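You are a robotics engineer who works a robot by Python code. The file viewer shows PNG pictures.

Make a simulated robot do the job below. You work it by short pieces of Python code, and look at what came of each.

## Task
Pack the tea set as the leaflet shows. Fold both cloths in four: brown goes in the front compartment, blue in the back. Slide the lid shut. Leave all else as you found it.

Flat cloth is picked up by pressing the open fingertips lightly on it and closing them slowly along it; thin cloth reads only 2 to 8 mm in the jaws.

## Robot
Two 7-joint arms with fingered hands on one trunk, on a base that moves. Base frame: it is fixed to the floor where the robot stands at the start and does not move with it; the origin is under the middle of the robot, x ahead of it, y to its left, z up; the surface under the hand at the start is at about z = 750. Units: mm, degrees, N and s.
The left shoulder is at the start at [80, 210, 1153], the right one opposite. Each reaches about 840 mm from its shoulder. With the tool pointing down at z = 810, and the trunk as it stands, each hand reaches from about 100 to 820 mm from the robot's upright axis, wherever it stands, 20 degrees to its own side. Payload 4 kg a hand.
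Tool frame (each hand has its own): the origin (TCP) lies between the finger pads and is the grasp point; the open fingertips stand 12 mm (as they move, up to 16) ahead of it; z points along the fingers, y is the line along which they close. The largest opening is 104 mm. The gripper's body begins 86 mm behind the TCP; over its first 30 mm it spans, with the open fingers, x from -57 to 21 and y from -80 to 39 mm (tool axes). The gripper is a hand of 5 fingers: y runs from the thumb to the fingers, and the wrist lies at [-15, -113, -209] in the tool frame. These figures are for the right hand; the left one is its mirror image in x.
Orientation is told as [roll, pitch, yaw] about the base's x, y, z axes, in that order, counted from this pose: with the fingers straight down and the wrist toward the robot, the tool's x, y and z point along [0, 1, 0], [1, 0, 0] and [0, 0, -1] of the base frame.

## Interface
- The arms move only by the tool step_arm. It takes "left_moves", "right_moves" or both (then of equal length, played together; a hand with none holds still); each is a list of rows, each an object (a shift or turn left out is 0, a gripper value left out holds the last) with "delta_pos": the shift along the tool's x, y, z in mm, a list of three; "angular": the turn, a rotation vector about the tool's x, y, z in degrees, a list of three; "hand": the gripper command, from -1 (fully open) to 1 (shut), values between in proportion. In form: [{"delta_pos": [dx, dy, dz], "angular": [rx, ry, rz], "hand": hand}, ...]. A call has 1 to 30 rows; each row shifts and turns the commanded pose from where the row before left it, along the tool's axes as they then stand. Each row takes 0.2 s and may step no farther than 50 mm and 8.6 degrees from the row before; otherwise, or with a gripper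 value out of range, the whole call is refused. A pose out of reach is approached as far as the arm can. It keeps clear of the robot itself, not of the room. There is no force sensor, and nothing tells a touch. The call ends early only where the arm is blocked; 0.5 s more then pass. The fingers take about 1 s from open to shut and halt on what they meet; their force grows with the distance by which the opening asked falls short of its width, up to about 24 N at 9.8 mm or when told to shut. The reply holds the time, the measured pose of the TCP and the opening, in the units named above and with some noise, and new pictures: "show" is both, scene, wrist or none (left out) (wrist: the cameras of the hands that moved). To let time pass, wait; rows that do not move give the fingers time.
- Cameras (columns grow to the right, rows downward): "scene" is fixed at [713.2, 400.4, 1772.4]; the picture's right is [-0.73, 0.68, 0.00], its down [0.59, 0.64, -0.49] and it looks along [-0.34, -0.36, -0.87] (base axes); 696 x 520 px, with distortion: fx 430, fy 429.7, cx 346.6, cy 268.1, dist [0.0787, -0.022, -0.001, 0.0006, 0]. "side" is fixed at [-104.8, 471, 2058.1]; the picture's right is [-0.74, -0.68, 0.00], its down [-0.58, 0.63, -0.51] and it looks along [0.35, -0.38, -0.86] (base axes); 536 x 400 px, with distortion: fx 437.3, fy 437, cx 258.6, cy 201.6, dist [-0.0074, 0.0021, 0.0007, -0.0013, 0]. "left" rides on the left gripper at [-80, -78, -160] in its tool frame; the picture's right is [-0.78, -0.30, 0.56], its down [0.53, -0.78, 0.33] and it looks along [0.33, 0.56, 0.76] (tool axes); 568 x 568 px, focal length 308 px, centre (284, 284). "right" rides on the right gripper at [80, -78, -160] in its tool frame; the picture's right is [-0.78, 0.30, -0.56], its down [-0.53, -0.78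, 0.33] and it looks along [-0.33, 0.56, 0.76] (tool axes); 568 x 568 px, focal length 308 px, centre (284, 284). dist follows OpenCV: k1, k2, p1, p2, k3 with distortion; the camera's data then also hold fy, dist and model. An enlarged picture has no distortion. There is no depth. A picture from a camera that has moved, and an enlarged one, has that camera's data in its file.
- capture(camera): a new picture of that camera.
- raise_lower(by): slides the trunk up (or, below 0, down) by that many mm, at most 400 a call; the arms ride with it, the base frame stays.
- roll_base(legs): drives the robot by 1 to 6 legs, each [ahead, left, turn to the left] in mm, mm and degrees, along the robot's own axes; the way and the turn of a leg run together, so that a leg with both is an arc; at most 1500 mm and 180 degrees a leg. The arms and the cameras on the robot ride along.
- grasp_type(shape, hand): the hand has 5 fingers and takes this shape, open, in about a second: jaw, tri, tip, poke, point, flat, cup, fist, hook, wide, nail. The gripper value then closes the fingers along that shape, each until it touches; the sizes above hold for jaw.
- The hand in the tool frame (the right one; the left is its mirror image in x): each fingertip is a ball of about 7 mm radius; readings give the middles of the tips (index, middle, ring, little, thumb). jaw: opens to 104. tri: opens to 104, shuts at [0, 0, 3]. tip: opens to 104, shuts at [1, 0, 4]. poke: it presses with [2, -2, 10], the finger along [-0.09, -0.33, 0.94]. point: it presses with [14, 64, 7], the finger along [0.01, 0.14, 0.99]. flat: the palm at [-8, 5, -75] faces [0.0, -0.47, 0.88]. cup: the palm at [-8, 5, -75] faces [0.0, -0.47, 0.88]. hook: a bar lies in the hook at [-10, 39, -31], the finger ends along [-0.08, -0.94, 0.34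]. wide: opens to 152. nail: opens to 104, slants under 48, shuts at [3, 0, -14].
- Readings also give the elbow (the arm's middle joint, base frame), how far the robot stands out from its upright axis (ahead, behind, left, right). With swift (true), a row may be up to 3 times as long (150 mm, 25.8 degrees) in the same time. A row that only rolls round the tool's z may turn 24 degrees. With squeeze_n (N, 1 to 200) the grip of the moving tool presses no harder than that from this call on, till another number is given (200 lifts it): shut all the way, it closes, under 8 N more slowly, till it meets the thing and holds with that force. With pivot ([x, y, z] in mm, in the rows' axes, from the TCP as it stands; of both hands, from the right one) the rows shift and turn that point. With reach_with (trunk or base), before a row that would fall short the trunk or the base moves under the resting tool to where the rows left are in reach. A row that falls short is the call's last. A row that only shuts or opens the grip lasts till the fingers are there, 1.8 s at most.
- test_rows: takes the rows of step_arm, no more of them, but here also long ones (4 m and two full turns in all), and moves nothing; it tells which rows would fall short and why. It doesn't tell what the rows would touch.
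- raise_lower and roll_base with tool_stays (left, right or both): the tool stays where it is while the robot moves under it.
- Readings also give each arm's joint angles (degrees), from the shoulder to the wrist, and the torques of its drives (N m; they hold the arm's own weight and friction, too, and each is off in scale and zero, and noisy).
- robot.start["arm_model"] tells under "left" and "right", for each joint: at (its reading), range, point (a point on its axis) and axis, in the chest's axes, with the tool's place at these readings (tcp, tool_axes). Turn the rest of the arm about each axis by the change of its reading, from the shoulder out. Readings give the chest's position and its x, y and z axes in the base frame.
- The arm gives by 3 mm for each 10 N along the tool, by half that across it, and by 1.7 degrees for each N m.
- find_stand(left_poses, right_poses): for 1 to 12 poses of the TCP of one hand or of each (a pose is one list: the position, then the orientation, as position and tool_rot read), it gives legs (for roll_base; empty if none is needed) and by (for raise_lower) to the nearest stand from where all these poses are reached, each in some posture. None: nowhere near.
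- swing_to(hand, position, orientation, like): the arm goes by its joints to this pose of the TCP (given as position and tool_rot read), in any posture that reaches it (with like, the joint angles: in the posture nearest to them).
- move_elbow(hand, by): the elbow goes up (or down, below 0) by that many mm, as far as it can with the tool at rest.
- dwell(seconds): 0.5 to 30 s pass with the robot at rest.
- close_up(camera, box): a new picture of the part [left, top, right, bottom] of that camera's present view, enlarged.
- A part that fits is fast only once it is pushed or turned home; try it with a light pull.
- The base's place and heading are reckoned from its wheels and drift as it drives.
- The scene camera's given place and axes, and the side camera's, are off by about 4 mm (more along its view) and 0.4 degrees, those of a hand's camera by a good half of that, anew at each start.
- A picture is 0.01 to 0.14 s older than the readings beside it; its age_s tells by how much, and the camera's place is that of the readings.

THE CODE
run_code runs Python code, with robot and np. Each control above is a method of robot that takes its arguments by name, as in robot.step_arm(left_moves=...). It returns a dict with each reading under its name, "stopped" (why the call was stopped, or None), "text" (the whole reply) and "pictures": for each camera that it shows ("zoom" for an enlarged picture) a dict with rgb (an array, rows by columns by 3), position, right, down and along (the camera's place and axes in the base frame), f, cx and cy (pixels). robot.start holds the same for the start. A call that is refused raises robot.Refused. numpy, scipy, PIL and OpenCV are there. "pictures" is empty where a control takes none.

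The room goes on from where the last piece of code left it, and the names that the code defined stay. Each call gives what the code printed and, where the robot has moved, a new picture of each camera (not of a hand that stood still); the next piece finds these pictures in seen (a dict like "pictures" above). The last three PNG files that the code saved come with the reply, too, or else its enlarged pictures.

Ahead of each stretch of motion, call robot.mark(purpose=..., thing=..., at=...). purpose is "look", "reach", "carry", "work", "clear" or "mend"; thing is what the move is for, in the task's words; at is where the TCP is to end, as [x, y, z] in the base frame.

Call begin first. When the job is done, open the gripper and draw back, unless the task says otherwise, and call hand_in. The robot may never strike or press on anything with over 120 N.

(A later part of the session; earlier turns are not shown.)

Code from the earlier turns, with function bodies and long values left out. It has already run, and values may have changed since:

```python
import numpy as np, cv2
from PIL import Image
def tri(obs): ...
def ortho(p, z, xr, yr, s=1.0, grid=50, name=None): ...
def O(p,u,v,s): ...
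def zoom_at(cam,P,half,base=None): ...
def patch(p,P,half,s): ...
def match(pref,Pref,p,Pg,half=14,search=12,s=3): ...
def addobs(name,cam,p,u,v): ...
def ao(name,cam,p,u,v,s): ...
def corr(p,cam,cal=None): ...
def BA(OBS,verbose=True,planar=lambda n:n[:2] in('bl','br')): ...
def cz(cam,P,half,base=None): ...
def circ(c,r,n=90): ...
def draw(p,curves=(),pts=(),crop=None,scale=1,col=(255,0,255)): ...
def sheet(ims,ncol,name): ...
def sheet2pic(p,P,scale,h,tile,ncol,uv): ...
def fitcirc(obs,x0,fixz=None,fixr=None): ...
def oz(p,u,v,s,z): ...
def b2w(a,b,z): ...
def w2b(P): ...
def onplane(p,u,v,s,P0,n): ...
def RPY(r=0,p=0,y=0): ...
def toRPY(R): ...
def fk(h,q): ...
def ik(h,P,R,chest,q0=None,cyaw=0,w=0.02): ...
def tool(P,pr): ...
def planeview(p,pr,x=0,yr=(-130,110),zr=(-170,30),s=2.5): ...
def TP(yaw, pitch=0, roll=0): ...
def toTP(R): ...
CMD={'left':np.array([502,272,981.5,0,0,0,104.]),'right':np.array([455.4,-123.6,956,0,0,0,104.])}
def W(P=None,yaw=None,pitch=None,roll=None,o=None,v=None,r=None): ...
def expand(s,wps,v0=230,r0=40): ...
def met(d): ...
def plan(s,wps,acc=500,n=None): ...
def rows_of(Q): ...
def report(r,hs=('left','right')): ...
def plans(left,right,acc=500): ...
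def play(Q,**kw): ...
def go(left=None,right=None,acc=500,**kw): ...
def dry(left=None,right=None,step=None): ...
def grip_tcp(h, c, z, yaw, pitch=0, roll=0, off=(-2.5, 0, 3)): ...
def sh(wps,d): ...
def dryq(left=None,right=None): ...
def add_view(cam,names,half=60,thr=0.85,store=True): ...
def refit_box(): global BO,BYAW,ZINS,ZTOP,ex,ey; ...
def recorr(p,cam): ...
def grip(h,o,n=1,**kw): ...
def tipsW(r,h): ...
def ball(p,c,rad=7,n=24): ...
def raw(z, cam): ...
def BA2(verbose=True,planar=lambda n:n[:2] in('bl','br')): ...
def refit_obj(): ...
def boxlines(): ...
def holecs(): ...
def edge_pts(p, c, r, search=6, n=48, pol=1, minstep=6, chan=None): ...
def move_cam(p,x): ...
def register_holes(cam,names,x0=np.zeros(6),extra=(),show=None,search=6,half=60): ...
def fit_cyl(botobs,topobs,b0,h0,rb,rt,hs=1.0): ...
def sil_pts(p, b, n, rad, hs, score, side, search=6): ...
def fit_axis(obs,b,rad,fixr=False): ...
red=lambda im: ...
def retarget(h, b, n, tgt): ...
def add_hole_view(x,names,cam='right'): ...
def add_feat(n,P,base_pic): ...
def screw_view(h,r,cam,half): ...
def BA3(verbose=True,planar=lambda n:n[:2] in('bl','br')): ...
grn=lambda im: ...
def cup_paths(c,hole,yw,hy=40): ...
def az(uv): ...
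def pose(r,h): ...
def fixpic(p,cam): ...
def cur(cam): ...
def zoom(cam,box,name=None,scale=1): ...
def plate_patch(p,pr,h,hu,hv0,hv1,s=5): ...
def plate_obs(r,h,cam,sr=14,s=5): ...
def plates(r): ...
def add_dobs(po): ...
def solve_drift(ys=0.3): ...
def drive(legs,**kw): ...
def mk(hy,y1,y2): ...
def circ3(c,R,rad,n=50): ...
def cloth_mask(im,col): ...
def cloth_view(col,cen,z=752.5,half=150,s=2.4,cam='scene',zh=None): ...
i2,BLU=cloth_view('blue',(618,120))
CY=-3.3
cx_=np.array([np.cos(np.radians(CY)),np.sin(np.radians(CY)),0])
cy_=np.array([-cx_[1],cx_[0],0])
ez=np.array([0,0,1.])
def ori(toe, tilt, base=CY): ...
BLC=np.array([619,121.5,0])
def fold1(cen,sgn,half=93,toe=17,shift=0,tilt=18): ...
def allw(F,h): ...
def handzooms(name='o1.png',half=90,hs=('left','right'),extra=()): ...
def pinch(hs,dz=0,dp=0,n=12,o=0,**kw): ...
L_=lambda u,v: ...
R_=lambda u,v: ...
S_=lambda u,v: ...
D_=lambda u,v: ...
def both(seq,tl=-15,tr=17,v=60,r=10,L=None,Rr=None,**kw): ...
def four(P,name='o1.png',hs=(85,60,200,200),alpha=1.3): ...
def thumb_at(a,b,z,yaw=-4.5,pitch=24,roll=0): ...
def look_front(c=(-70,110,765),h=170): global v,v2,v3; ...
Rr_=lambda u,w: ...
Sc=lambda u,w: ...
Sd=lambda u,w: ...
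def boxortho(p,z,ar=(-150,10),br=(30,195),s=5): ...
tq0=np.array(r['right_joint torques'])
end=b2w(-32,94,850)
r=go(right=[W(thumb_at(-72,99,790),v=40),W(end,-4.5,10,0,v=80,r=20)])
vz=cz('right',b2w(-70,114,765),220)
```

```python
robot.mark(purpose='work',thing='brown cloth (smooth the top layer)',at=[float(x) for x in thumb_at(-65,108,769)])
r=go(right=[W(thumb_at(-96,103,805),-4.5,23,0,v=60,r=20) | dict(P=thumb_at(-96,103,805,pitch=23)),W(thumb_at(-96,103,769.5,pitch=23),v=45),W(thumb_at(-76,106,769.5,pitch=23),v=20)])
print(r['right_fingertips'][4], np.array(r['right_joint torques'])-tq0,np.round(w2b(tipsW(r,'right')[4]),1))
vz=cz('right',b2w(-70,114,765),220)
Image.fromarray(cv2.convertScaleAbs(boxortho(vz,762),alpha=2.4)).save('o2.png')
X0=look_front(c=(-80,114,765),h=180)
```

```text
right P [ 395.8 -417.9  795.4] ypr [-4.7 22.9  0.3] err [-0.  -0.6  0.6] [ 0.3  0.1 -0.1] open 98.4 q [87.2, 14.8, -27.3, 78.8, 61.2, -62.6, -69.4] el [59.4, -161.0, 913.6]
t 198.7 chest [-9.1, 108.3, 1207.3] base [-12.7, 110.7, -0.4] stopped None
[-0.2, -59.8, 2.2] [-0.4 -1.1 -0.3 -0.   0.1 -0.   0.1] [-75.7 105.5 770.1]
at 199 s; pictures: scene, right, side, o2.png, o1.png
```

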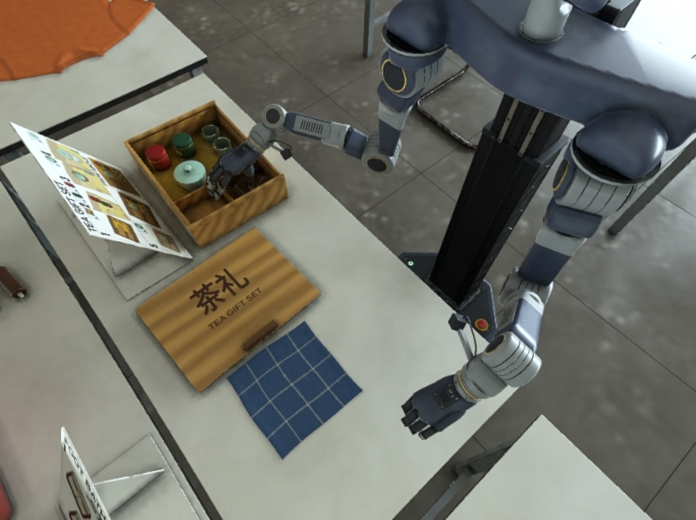

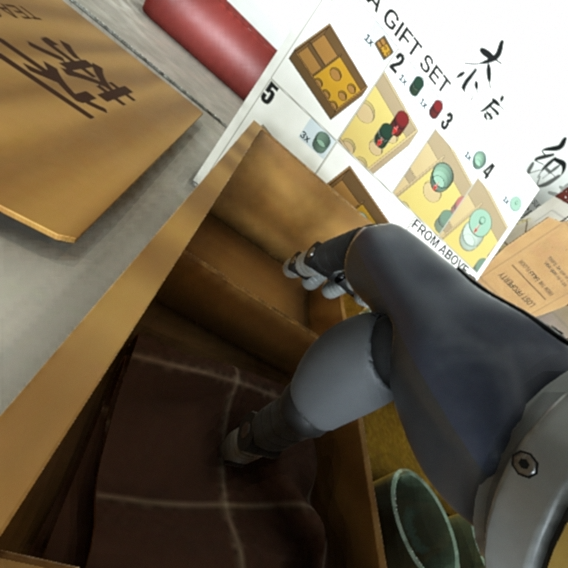

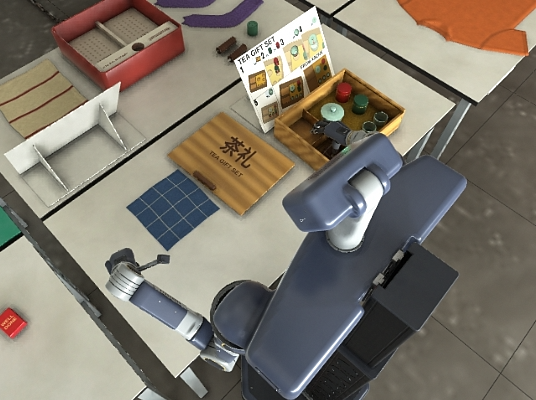

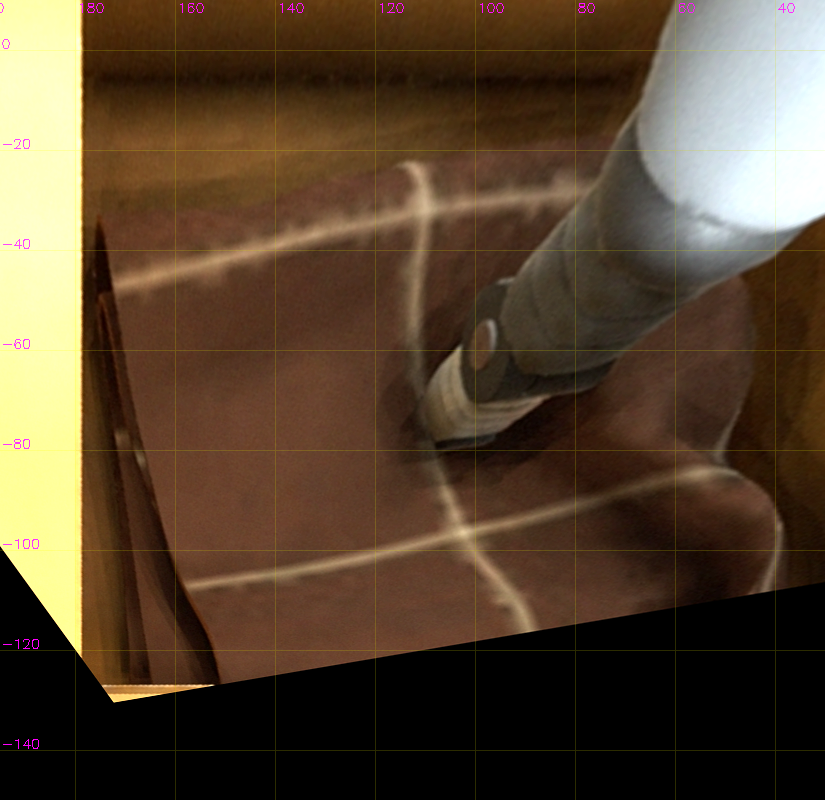

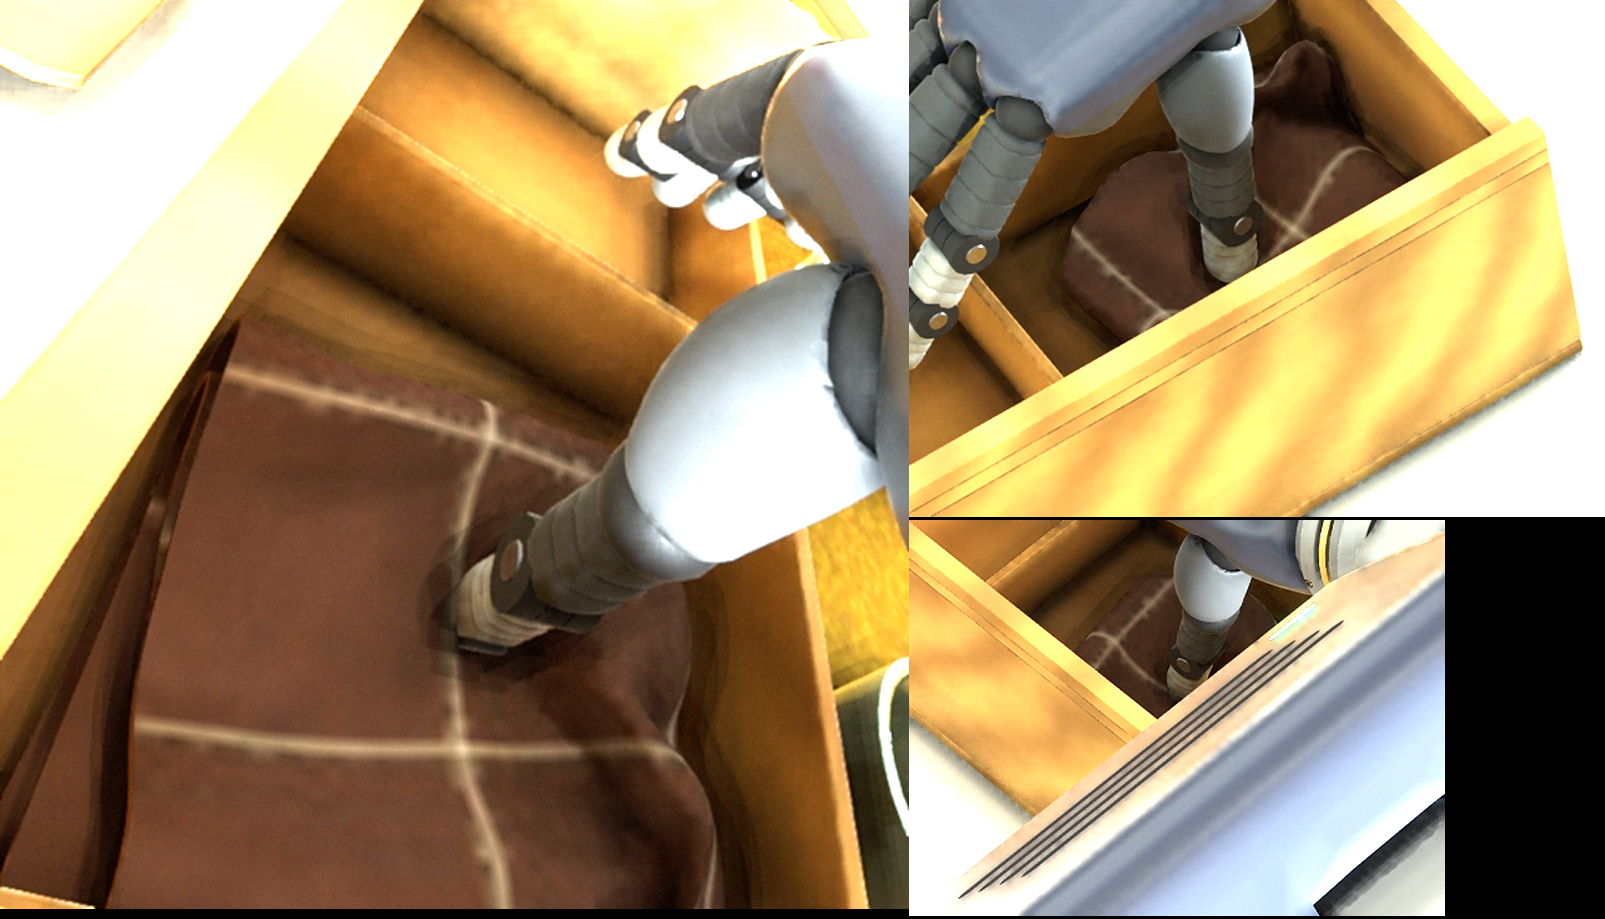

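```python
r=go(right=[W(thumb_at(-74,106,766.3,pitch=23),v=12),W(thumb_at(-60,109,766.3,pitch=23),v=15)])
print(r['right_fingertips'][4], np.array(r['right_joint torques'])-tq0,np.round(w2b(tipsW(r,'right')[4]),1))
vz=cz('right',b2w(-70,114,765),220)
Image.fromarray(cv2.convertScaleAbs(boxortho(vz,762),alpha=2.4)).save('o2.png')
X0=look_front(c=(-80,114,765),h=180)
```

```text
right P [ 413.3 -416.   791.4] ypr [-4.6 22.8  0.3] err [ 1.3 -0.4 -0.2] [ 0.3  0.2 -0. ] open 96.6 q [84.8, 15.8, -27.9, 77.2, 61.0, -59.8, -68.1] el [61.5, -169.1, 914.2]
t 200.5 chest [-9.2, 108.4, 1207.3] base [-12.7, 110.7, -0.4] stopped None
[0.0, -59.0, 1.0] [ 0.3 -1.4 -0.3 -0.3  0.  -0.1  0. ] [-58.2 108.8 767.6]
at 202 s; pictures: scene, right, side, o2.png, o1.png
```

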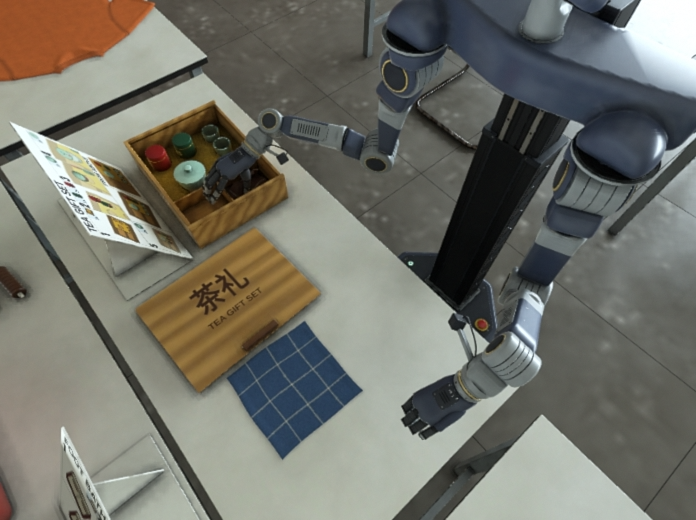

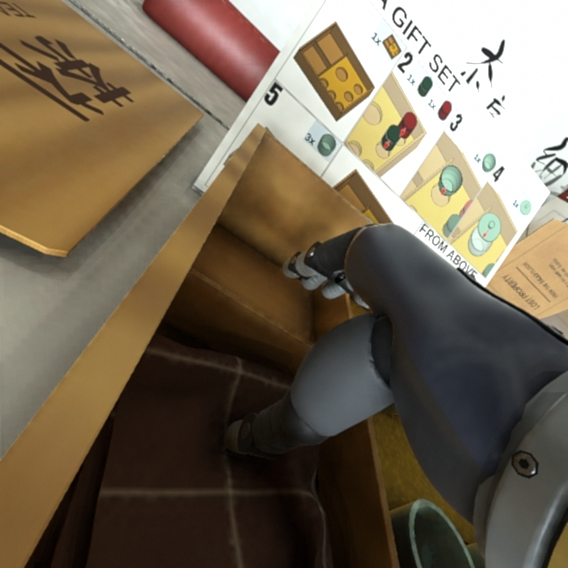

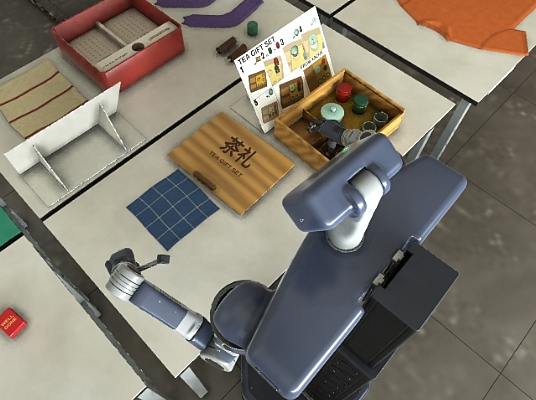

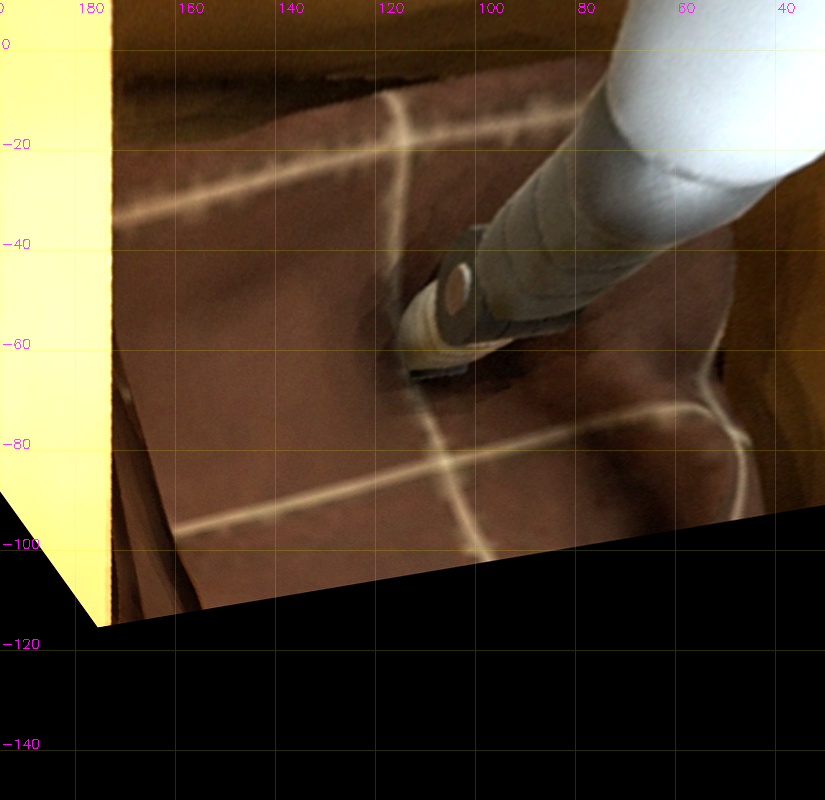

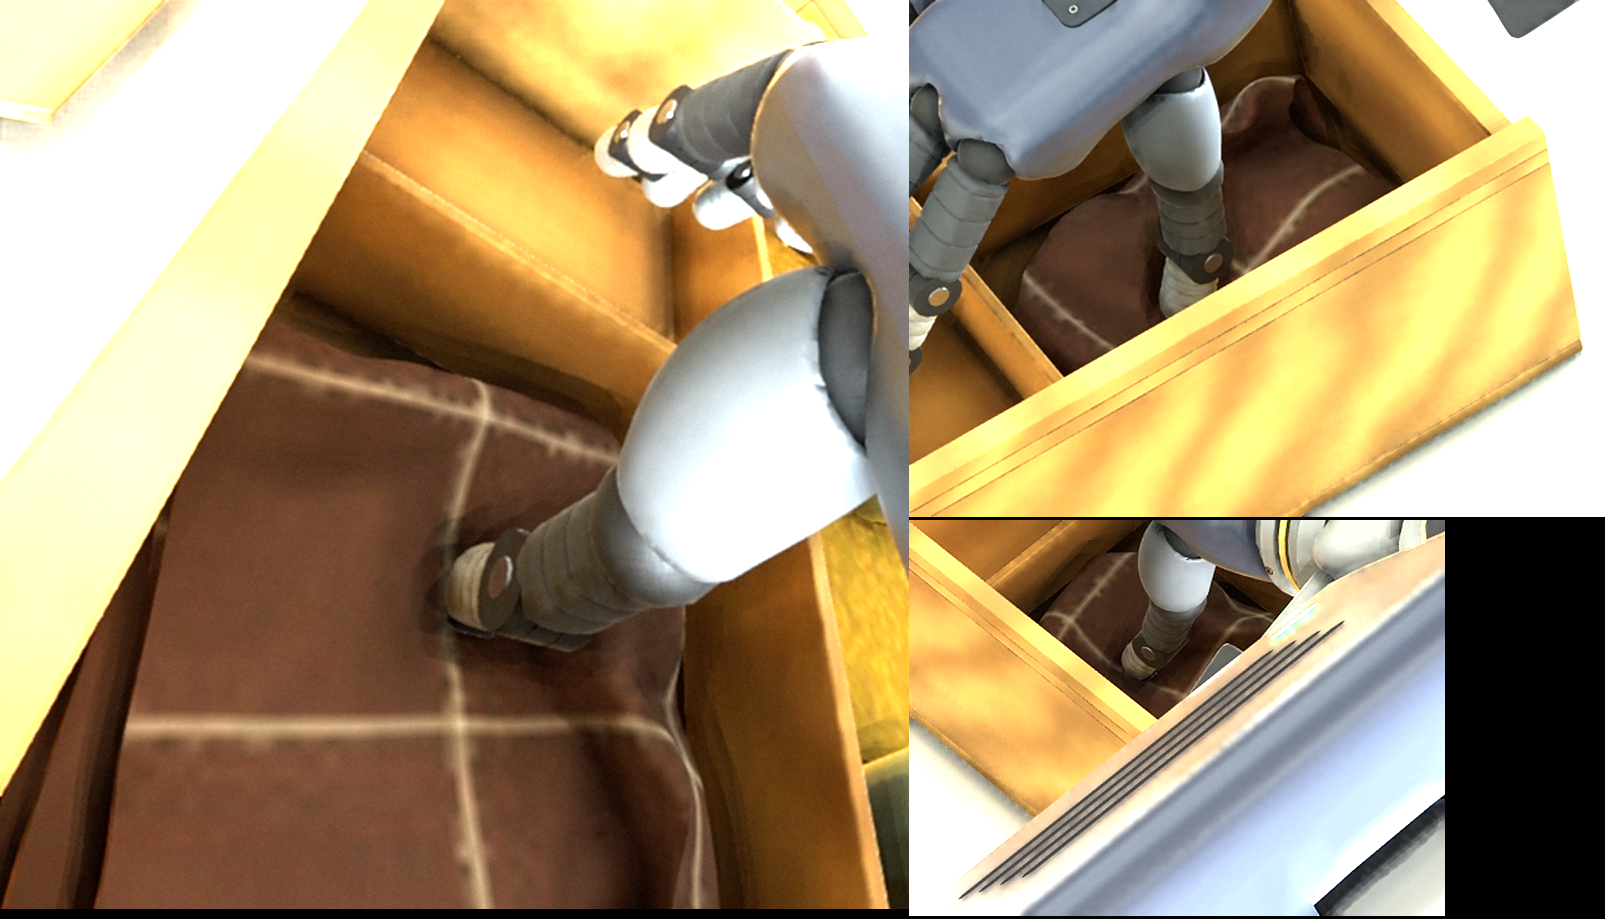

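```python
end=b2w(-30,96,885)
robot.mark(purpose='mend',thing='brown cloth (square it against the front wall)',at=[float(x) for x in thumb_at(-72,109,765,pitch=23)])
r=go(right=[W(thumb_at(-62,109,765,pitch=23),v=12),W(thumb_at(-72,109,765,pitch=23),v=20)])
robot.mark(purpose='clear',thing='brown cloth',at=[float(x) for x in end])
r=go(right=[W(thumb_at(-71,108,795,pitch=23),v=50),W(end,-4.5,10,0,o=70,v=110,r=20)])
vz=cz('right',b2w(-70,114,765),170)
Image.fromarray(cv2.convertScaleAbs(boxortho(vz,762),alpha=2.4)).save('o2.png')
X0=look_front(c=(-80,114,765),h=130)
```

```text
right P [ 401.8 -414.4  789.6] ypr [-4.7 22.9  0.3] err [ 1.8  0.3 -0.7] [ 0.3  0.1 -0.1] open 93.6 q [86.3, 14.6, -27.1, 78.3, 61.0, -61.6, -69.6] el [61.4, -160.2, 913.3]
t 204.2 chest [-9.3, 108.5, 1207.3] base [-12.7, 110.7, -0.4] stopped None
right P [ 387.8 -426.1  883.8] ypr [-4.3 10.  -0. ] err [ 1.2  0.5 -1.2] [-0.  -0.   0.2] open 72.5 q [85.3, 27.7, -31.0, 89.9, 48.2, -79.2, -43.1] el [66.3, -229.4, 933.8]
t 206.3 chest [-9.1, 108.1, 1207.2] base [-12.7, 110.7, -0.4] stopped None
at 206 s; pictures: scene, right, side, o2.png, o1.png
```

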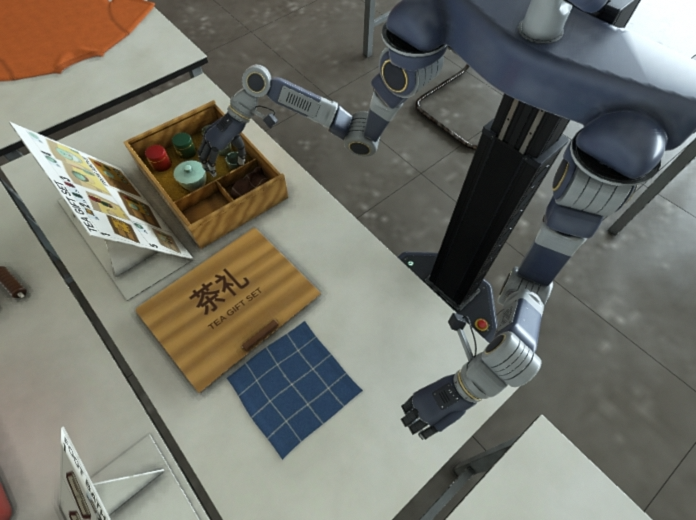

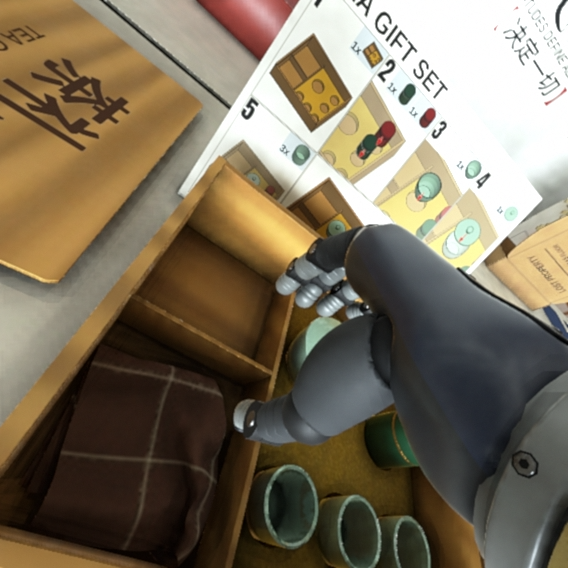

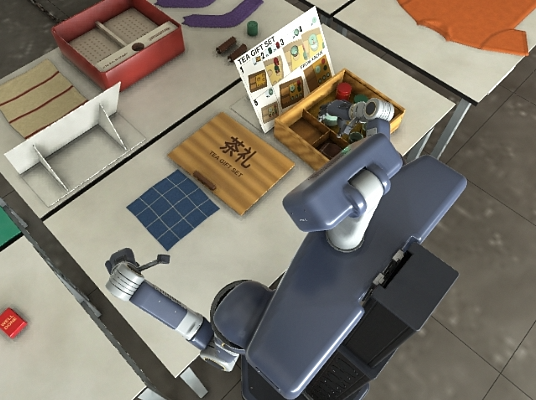

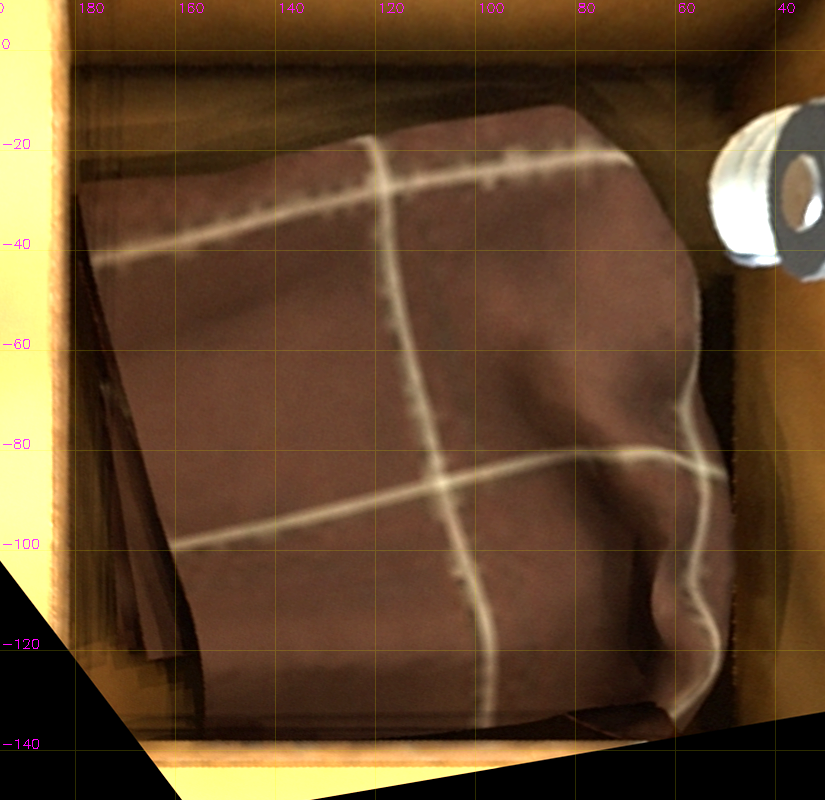

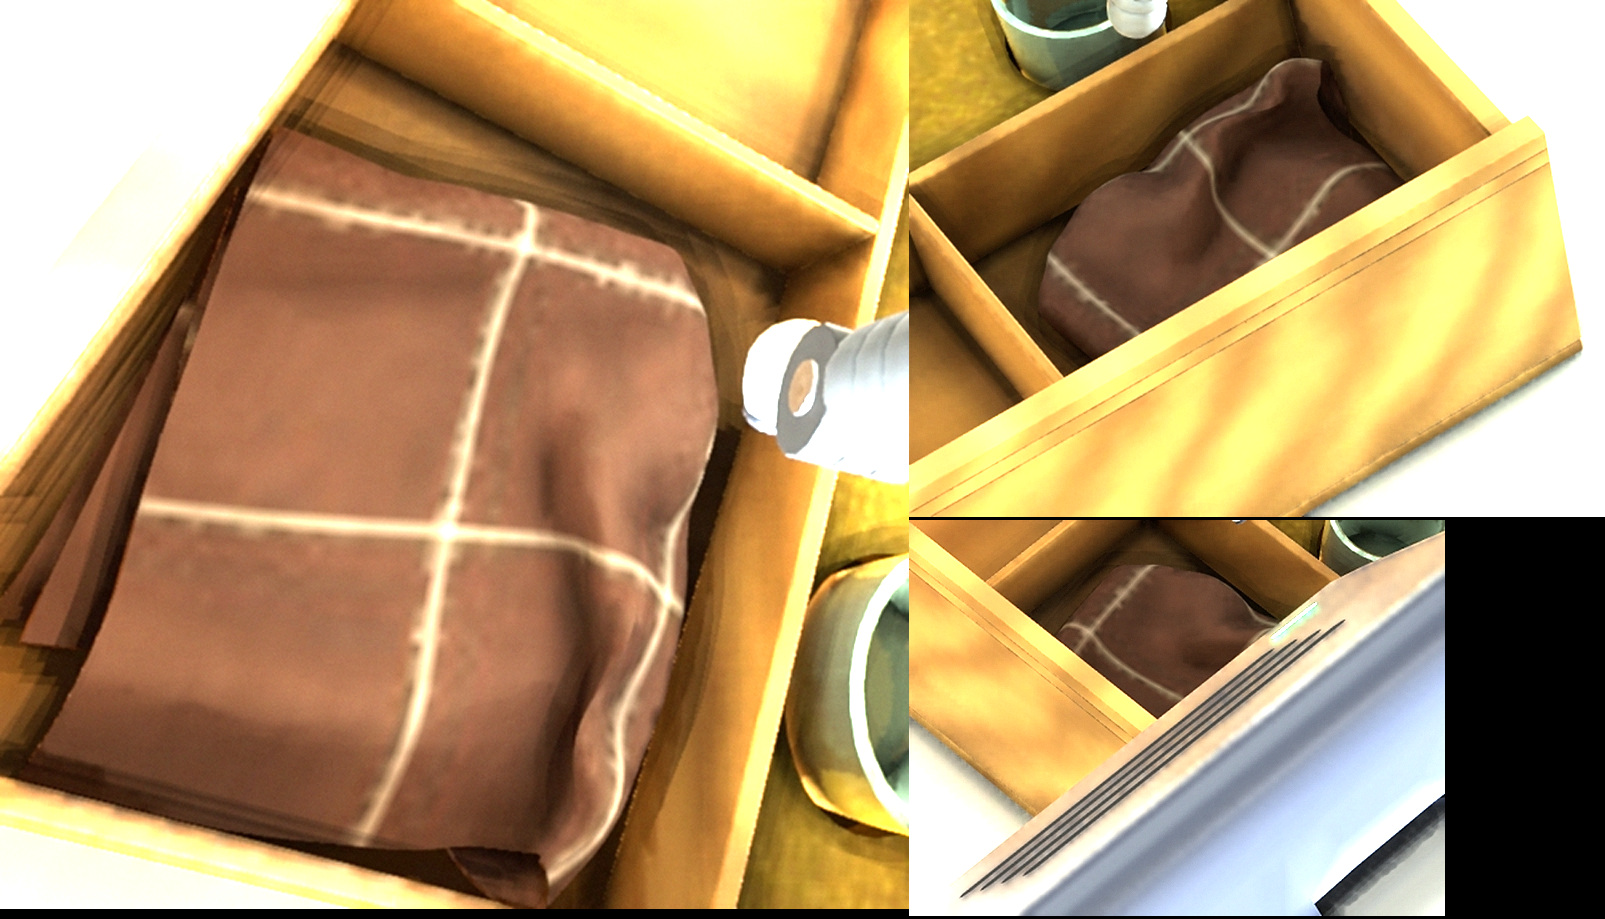

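```python
for n,obs in [('flat cross',[Rr_(447,530),Sc(1272,256)]),('fold cross',[Rr_(525,248),Sd(1087,633)]),('crease cross',[Rr_(668,598),Sc(1186,140)]),('tip',[Rr_(550,885),Sc(1321,62)]),('end line',[Rr_(365,843),Sc(1388,166)])]:
    X,res=tri(obs); print(n,np.round(w2b(X),1),np.round(res,1))
print(BLU,BLC,CY,cx_,cy_)
vs={'scene':cz('scene',np.r_[BLC[:2],752],90),'side':cz('side',np.r_[BLC[:2],752],70),'left':cur('left')}
sheet([ortho(p,752.3,(470,780),(-50,270),s=2,grid=50) for p in vs.values()],3,'o1.png')
```

```text
flat cross [-87.1 107.6 763.9] [0.4 0.4]
fold cross [-32.3 120.4 774.1] [0. 0.]
crease cross [-86.9  61.6 777.4] [0.7 0.7]
tip [-133.7   72.   789.9] [0.2 0.2]
end line [-135.9   97.7  762.6] [1.2 1.2]
{'FL': array([739.7, 223.3]), 'FR': array([726.8,   1.2]), 'NL': array([511.3, 242.1]), 'NR': array([498.8,  15. ])} [619.  121.5   0. ] -3.3 [ 1.  -0.1  0. ] [0.1 1.  0. ]
at 206 s; pictures: o1.png
```

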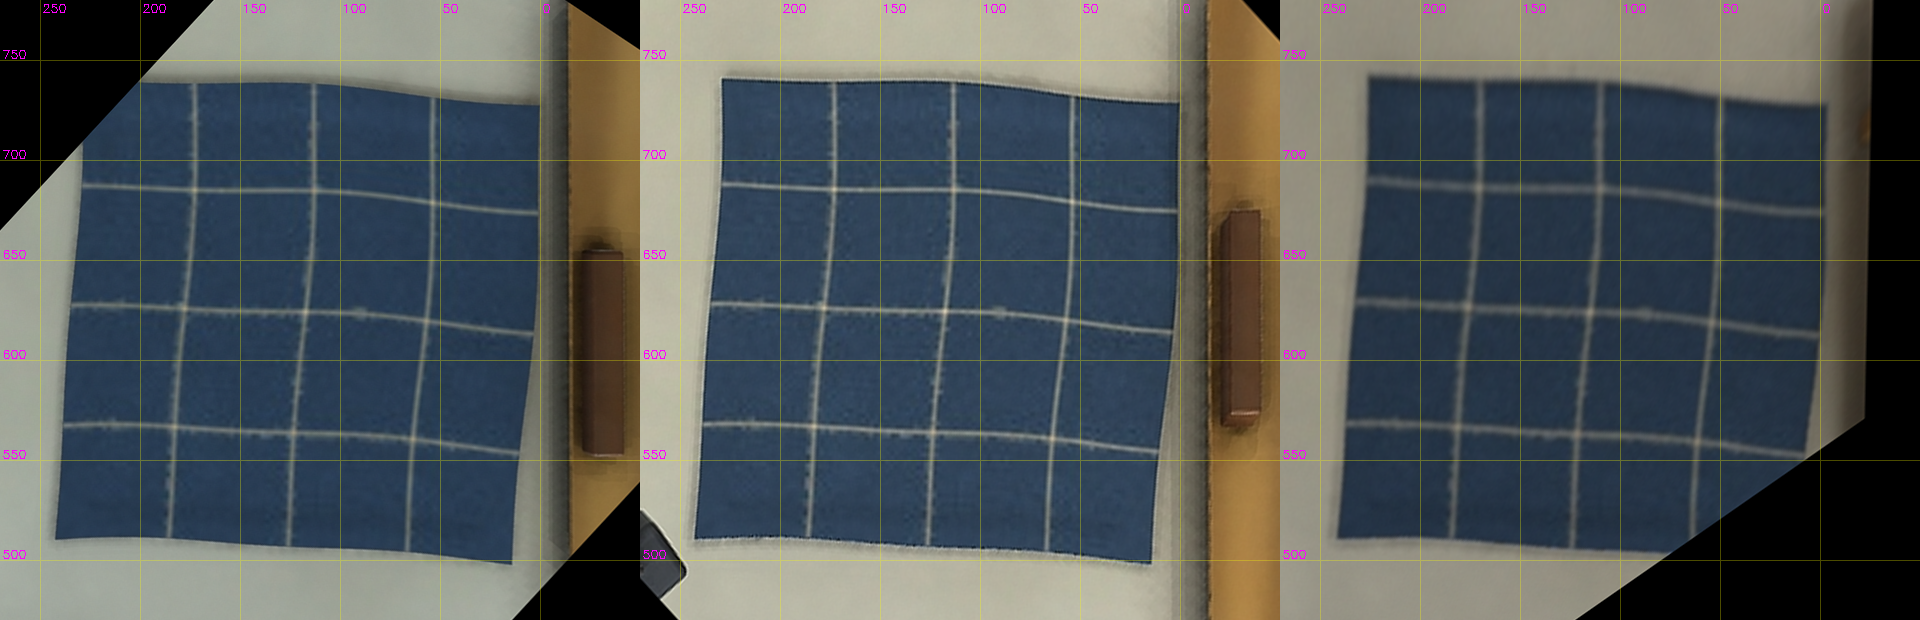

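```python
PLb=np.array([632.5,211,0.]); PRb=np.array([623,43.5,0.]); toe=20
preL=[W(PLb+[-25,25,835],*ori(-toe,2),o=38,r=30,v=120),W(PLb+ez*772,v=110)]
preR=[W([500,-230,905],0,6,0,o=50,v=260,r=30),W(PRb+[-10,-25,850],*ori(toe,2),o=38,r=30,v=260),W(PRb+ez*772,v=110)]
def seqW(P,t,seq,v=80): return [W(P+cx_*d+ez*z+cy_*dy,*ori(t,tl),v=v,r=20) for d,dy,z,tl in seq]
seq=[(0,0,761,2),(0,0,800,2),(-60,8,890,0),(-140,15,895,0),(-110,15,858,4),(-30,15,772,16)]
print(dryq(preL+seqW(PLb,-toe,seq),preR+seqW(PRb,toe,seq)))
# fold 2 pose afterwards
Pm=BLC+cx_*(-75)+cy_*15
print(Pm, dryq(right=preR+seqW(PRb,toe,seq)+[W(Pm+ez*840,87,2,0,r=60),W(Pm+ez*762),W(Pm+ez*900)]))
```

```text
39 rows: every row is in reach
[545.  140.8   0. ] 51 rows: every row is in reach
at 206 s; pictures: scene, side
```

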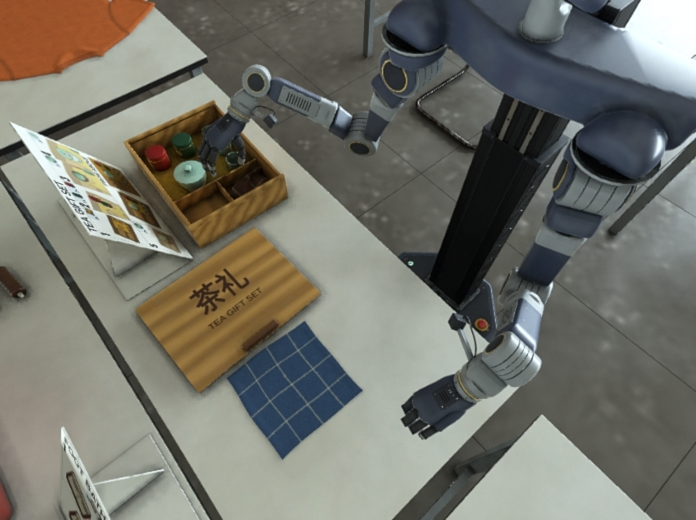

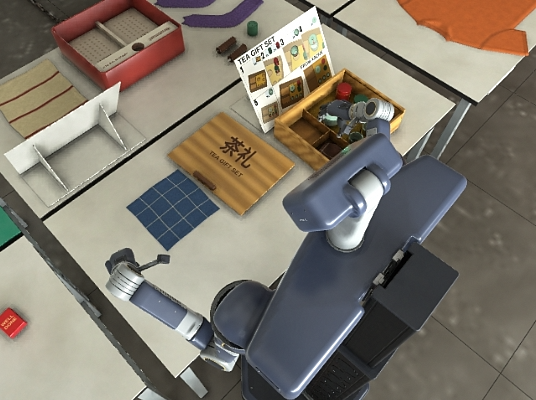

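```python
robot.mark(purpose='reach',thing='blue cloth',at=[623,43.5,772])
r=go(left=preL,right=preR)
tq={h:np.array(r[h+'_joint torques']) for h in CMD}
for h in CMD: print(h,np.round(tipsW(r,h),1))
vs=four(np.r_[BLC[:2],755],hs=(90,75,200,200))
LIDV=[cur('right'),cur('left')]
```

```text
Traceback (most recent call last):
  File "code117", line 2, in <module>
    r=go(left=preL,right=preR)
  File "code18", line 66, in go
    def go(left=None,right=None,acc=500,**kw): return play(plans(left,right,acc),**kw)
                                                      ~~~~^^^^^^^^^^^^^^^^^^^^^^^^^^^^
  File "code18", line 60, in play
    r=robot.step_arm(**{h+'_moves':rows_of(q[a:b+1]) for h,q in Q.items()},**kw)
Refused: row 4 steps farther than a row can; nothing moved
at 206 s; pictures: scene, side
```

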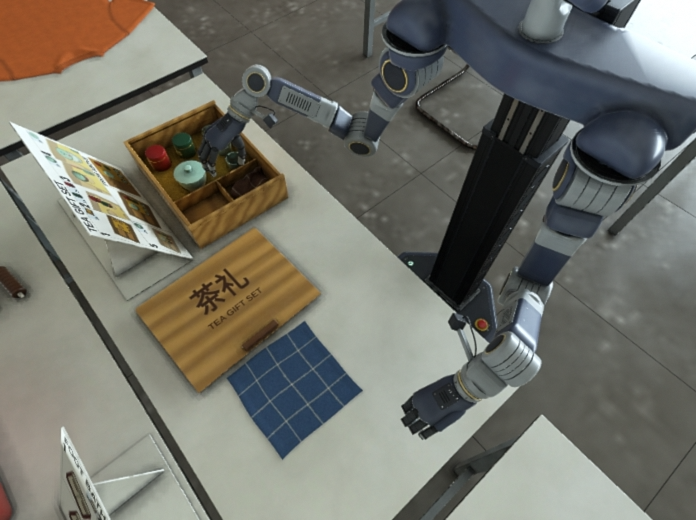

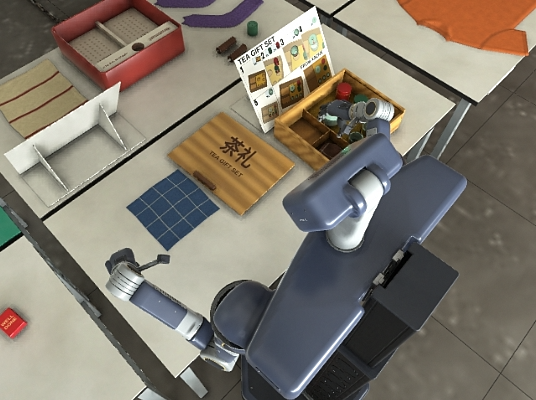

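```python
for w in preR[:2]: w['v']=225
robot.mark(purpose='reach',thing='blue cloth',at=[623,43.5,772])
r=go(left=preL,right=preR)
tq={h:np.array(r[h+'_joint torques']) for h in CMD}
for h in CMD: print(h,np.round(tipsW(r,h),1))
vs=four(np.r_[BLC[:2],755],hs=(90,75,200,200))
LIDV=[cur('right'),cur('left')]
```

```text
left P [634.9 212.7 773.5] ypr [-22.9   2.    0.4] err [2.4 1.7 1.5] [-0.3  0.   0.4] open 38.3 q [3.9, 36.4, -18.8, 56.3, 19.3, -52.6, -14.0] el [233.3, 337.2, 955.2]
right P [623.4  42.6 773.4] ypr [17.   1.9 -0.6] err [ 0.4 -0.9  1.4] [0.1 0.  0.3] open 38.5 q [12.3, 41.4, -50.2, 58.1, 20.6, -49.8, 14.9] el [247.8, -159.9, 974.1]
t 210.8 chest [-7.7, 109.2, 1207.7] base [-12.7, 110.7, -0.4] stopped None
left [[657.  197.  770.9]
 [663.7 212.5 769.6]
 [669.7 227.4 774.1]
 [677.1 240.2 786.2]
 [610.4 223.1 769.5]]
right [[645.9  56.4 770.5]
 [651.6  39.8 770. ]
 [656.7  25.4 774.6]
 [663.   10.4 787. ]
 [597.6  34.8 769.6]]
at 211 s; pictures: scene, right, left, side, o1.png
```

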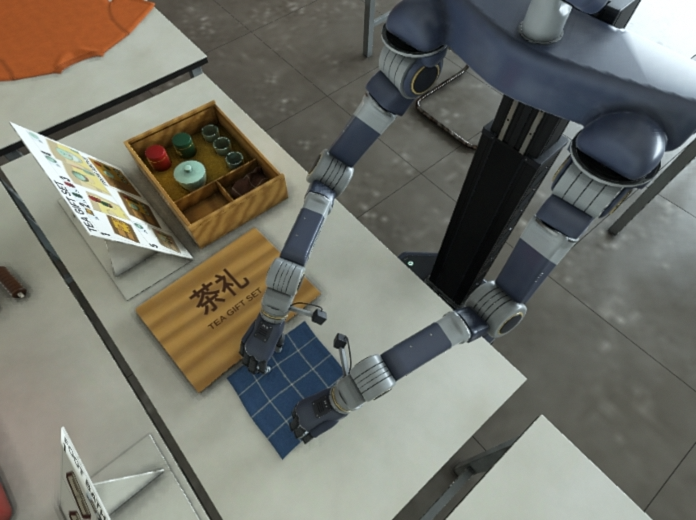

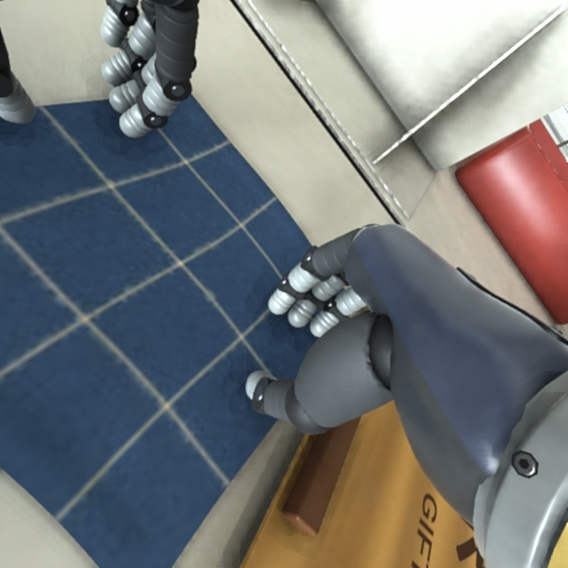

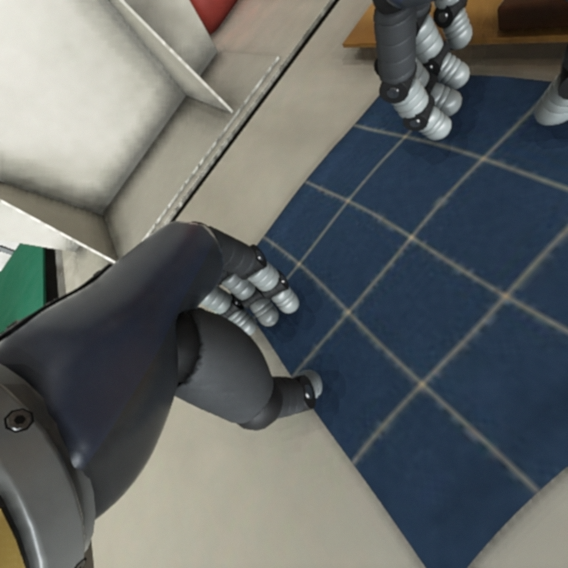

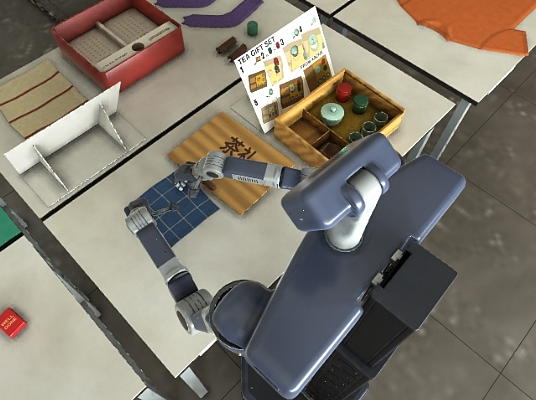

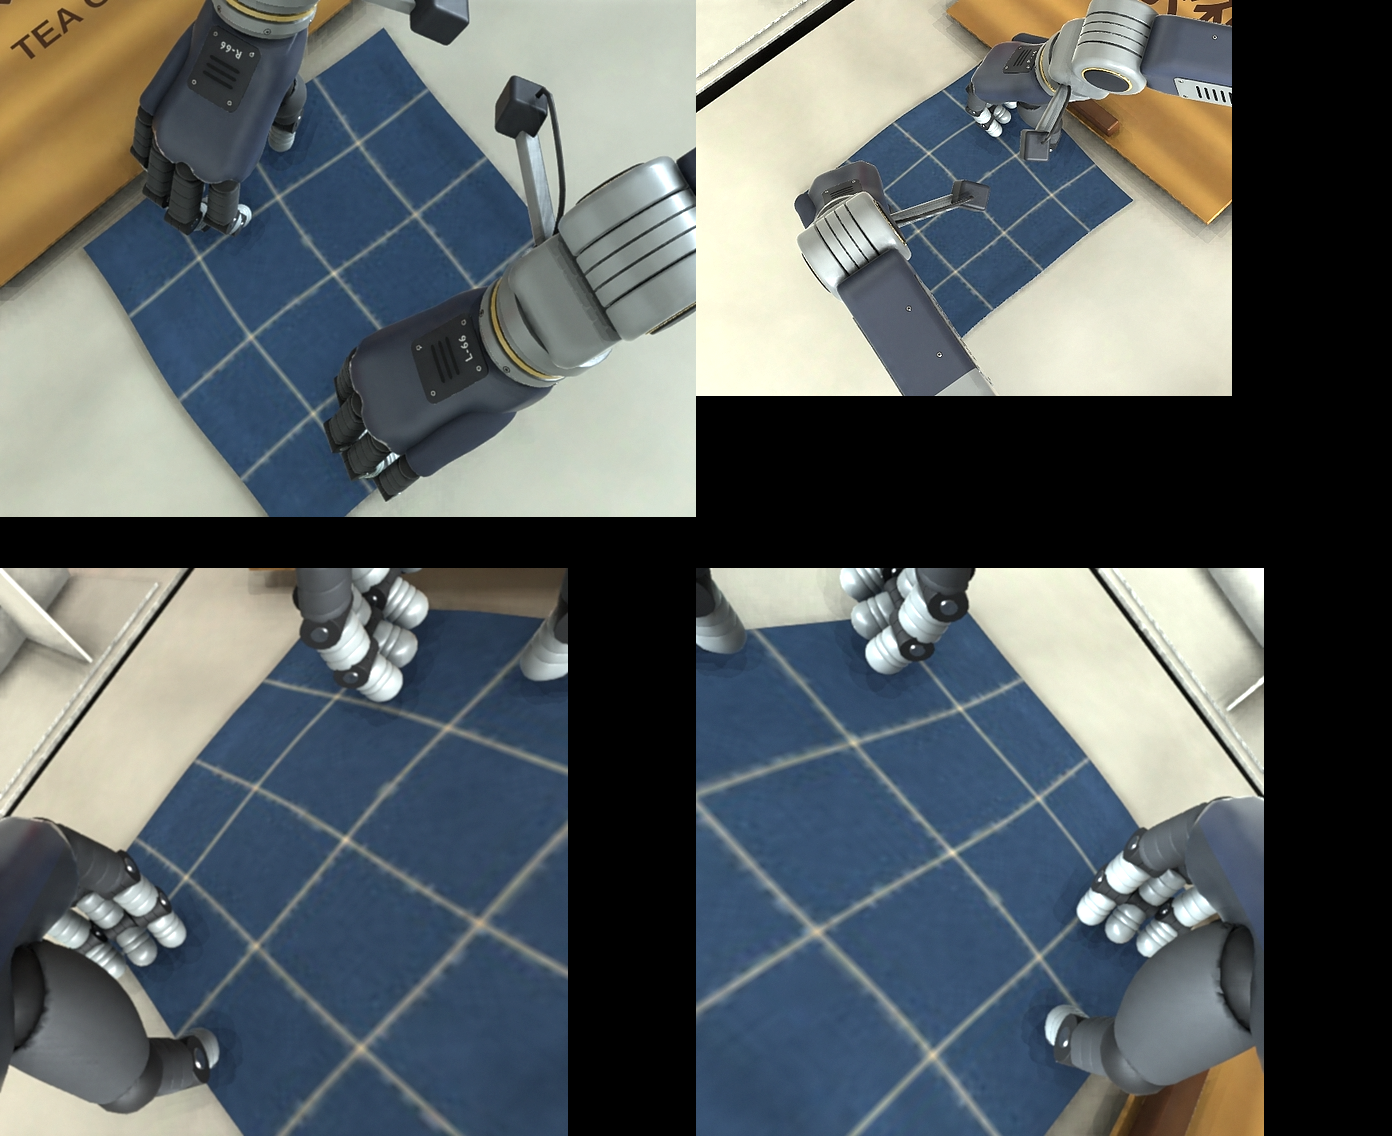

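```python
PLb=np.array([630,201,0.]); PRb=np.array([623,44.5,0.])
robot.mark(purpose='reach',thing='blue cloth',at=[623,44.5,761])
r=go(left=[W(PLb+ez*767,v=40),W(PLb+ez*759.8,v=20)],right=[W(PRb+ez*767,v=40),W(PRb+ez*759.8,v=20)])
for h in CMD: print(h,np.array(r[h+'_joint torques'])-tq[h],np.round(tipsW(r,h)[:,2]-7,1),r[h+'_fingertips'])
```

```text
left P [631.6 203.5 763.8] ypr [-22.8   2.1   0.5] err [1.6 2.5 4. ] [-0.3 -0.1  0.5] open 38.2 q [2.5, 35.9, -19.0, 54.8, 18.4, -50.6, -12.7] el [232.2, 330.0, 952.5]
right P [624.1  43.6 763.9] ypr [16.9  2.  -0.6] err [ 1.1 -0.9  4.1] [ 0.1 -0.1  0.2] open 38.6 q [11.3, 41.3, -50.1, 55.8, 20.5, -47.8, 15.0] el [249.1, -153.8, 971.9]
t 211.9 chest [-8.9, 109.3, 1207.3] base [-12.7, 110.7, -0.4] stopped None
left [-0.7 -1.4 -0.3 -1.7 -0.1 -0.3  0. ] [754.2 753.  757.5 769.6 752.7] [[-5.9, 26.4, 3.5], [11.0, 26.5, 4.9], [27.1, 26.3, 0.5], [41.8, 28.6, -11.4], [0.0, -26.7, 3.1]]
right [-0.9 -1.5 -0.5 -1.3  0.1 -0.1 -0.1] [754.  753.5 758.1 770.5 752. ] [[6.7, 25.4, 3.7], [-10.8, 26.0, 4.4], [-26.2, 26.8, 0.0], [-42.5, 28.9, -12.2], [1.0, -25.7, 4.0]]
at 212 s; pictures: scene, right, left, side
```

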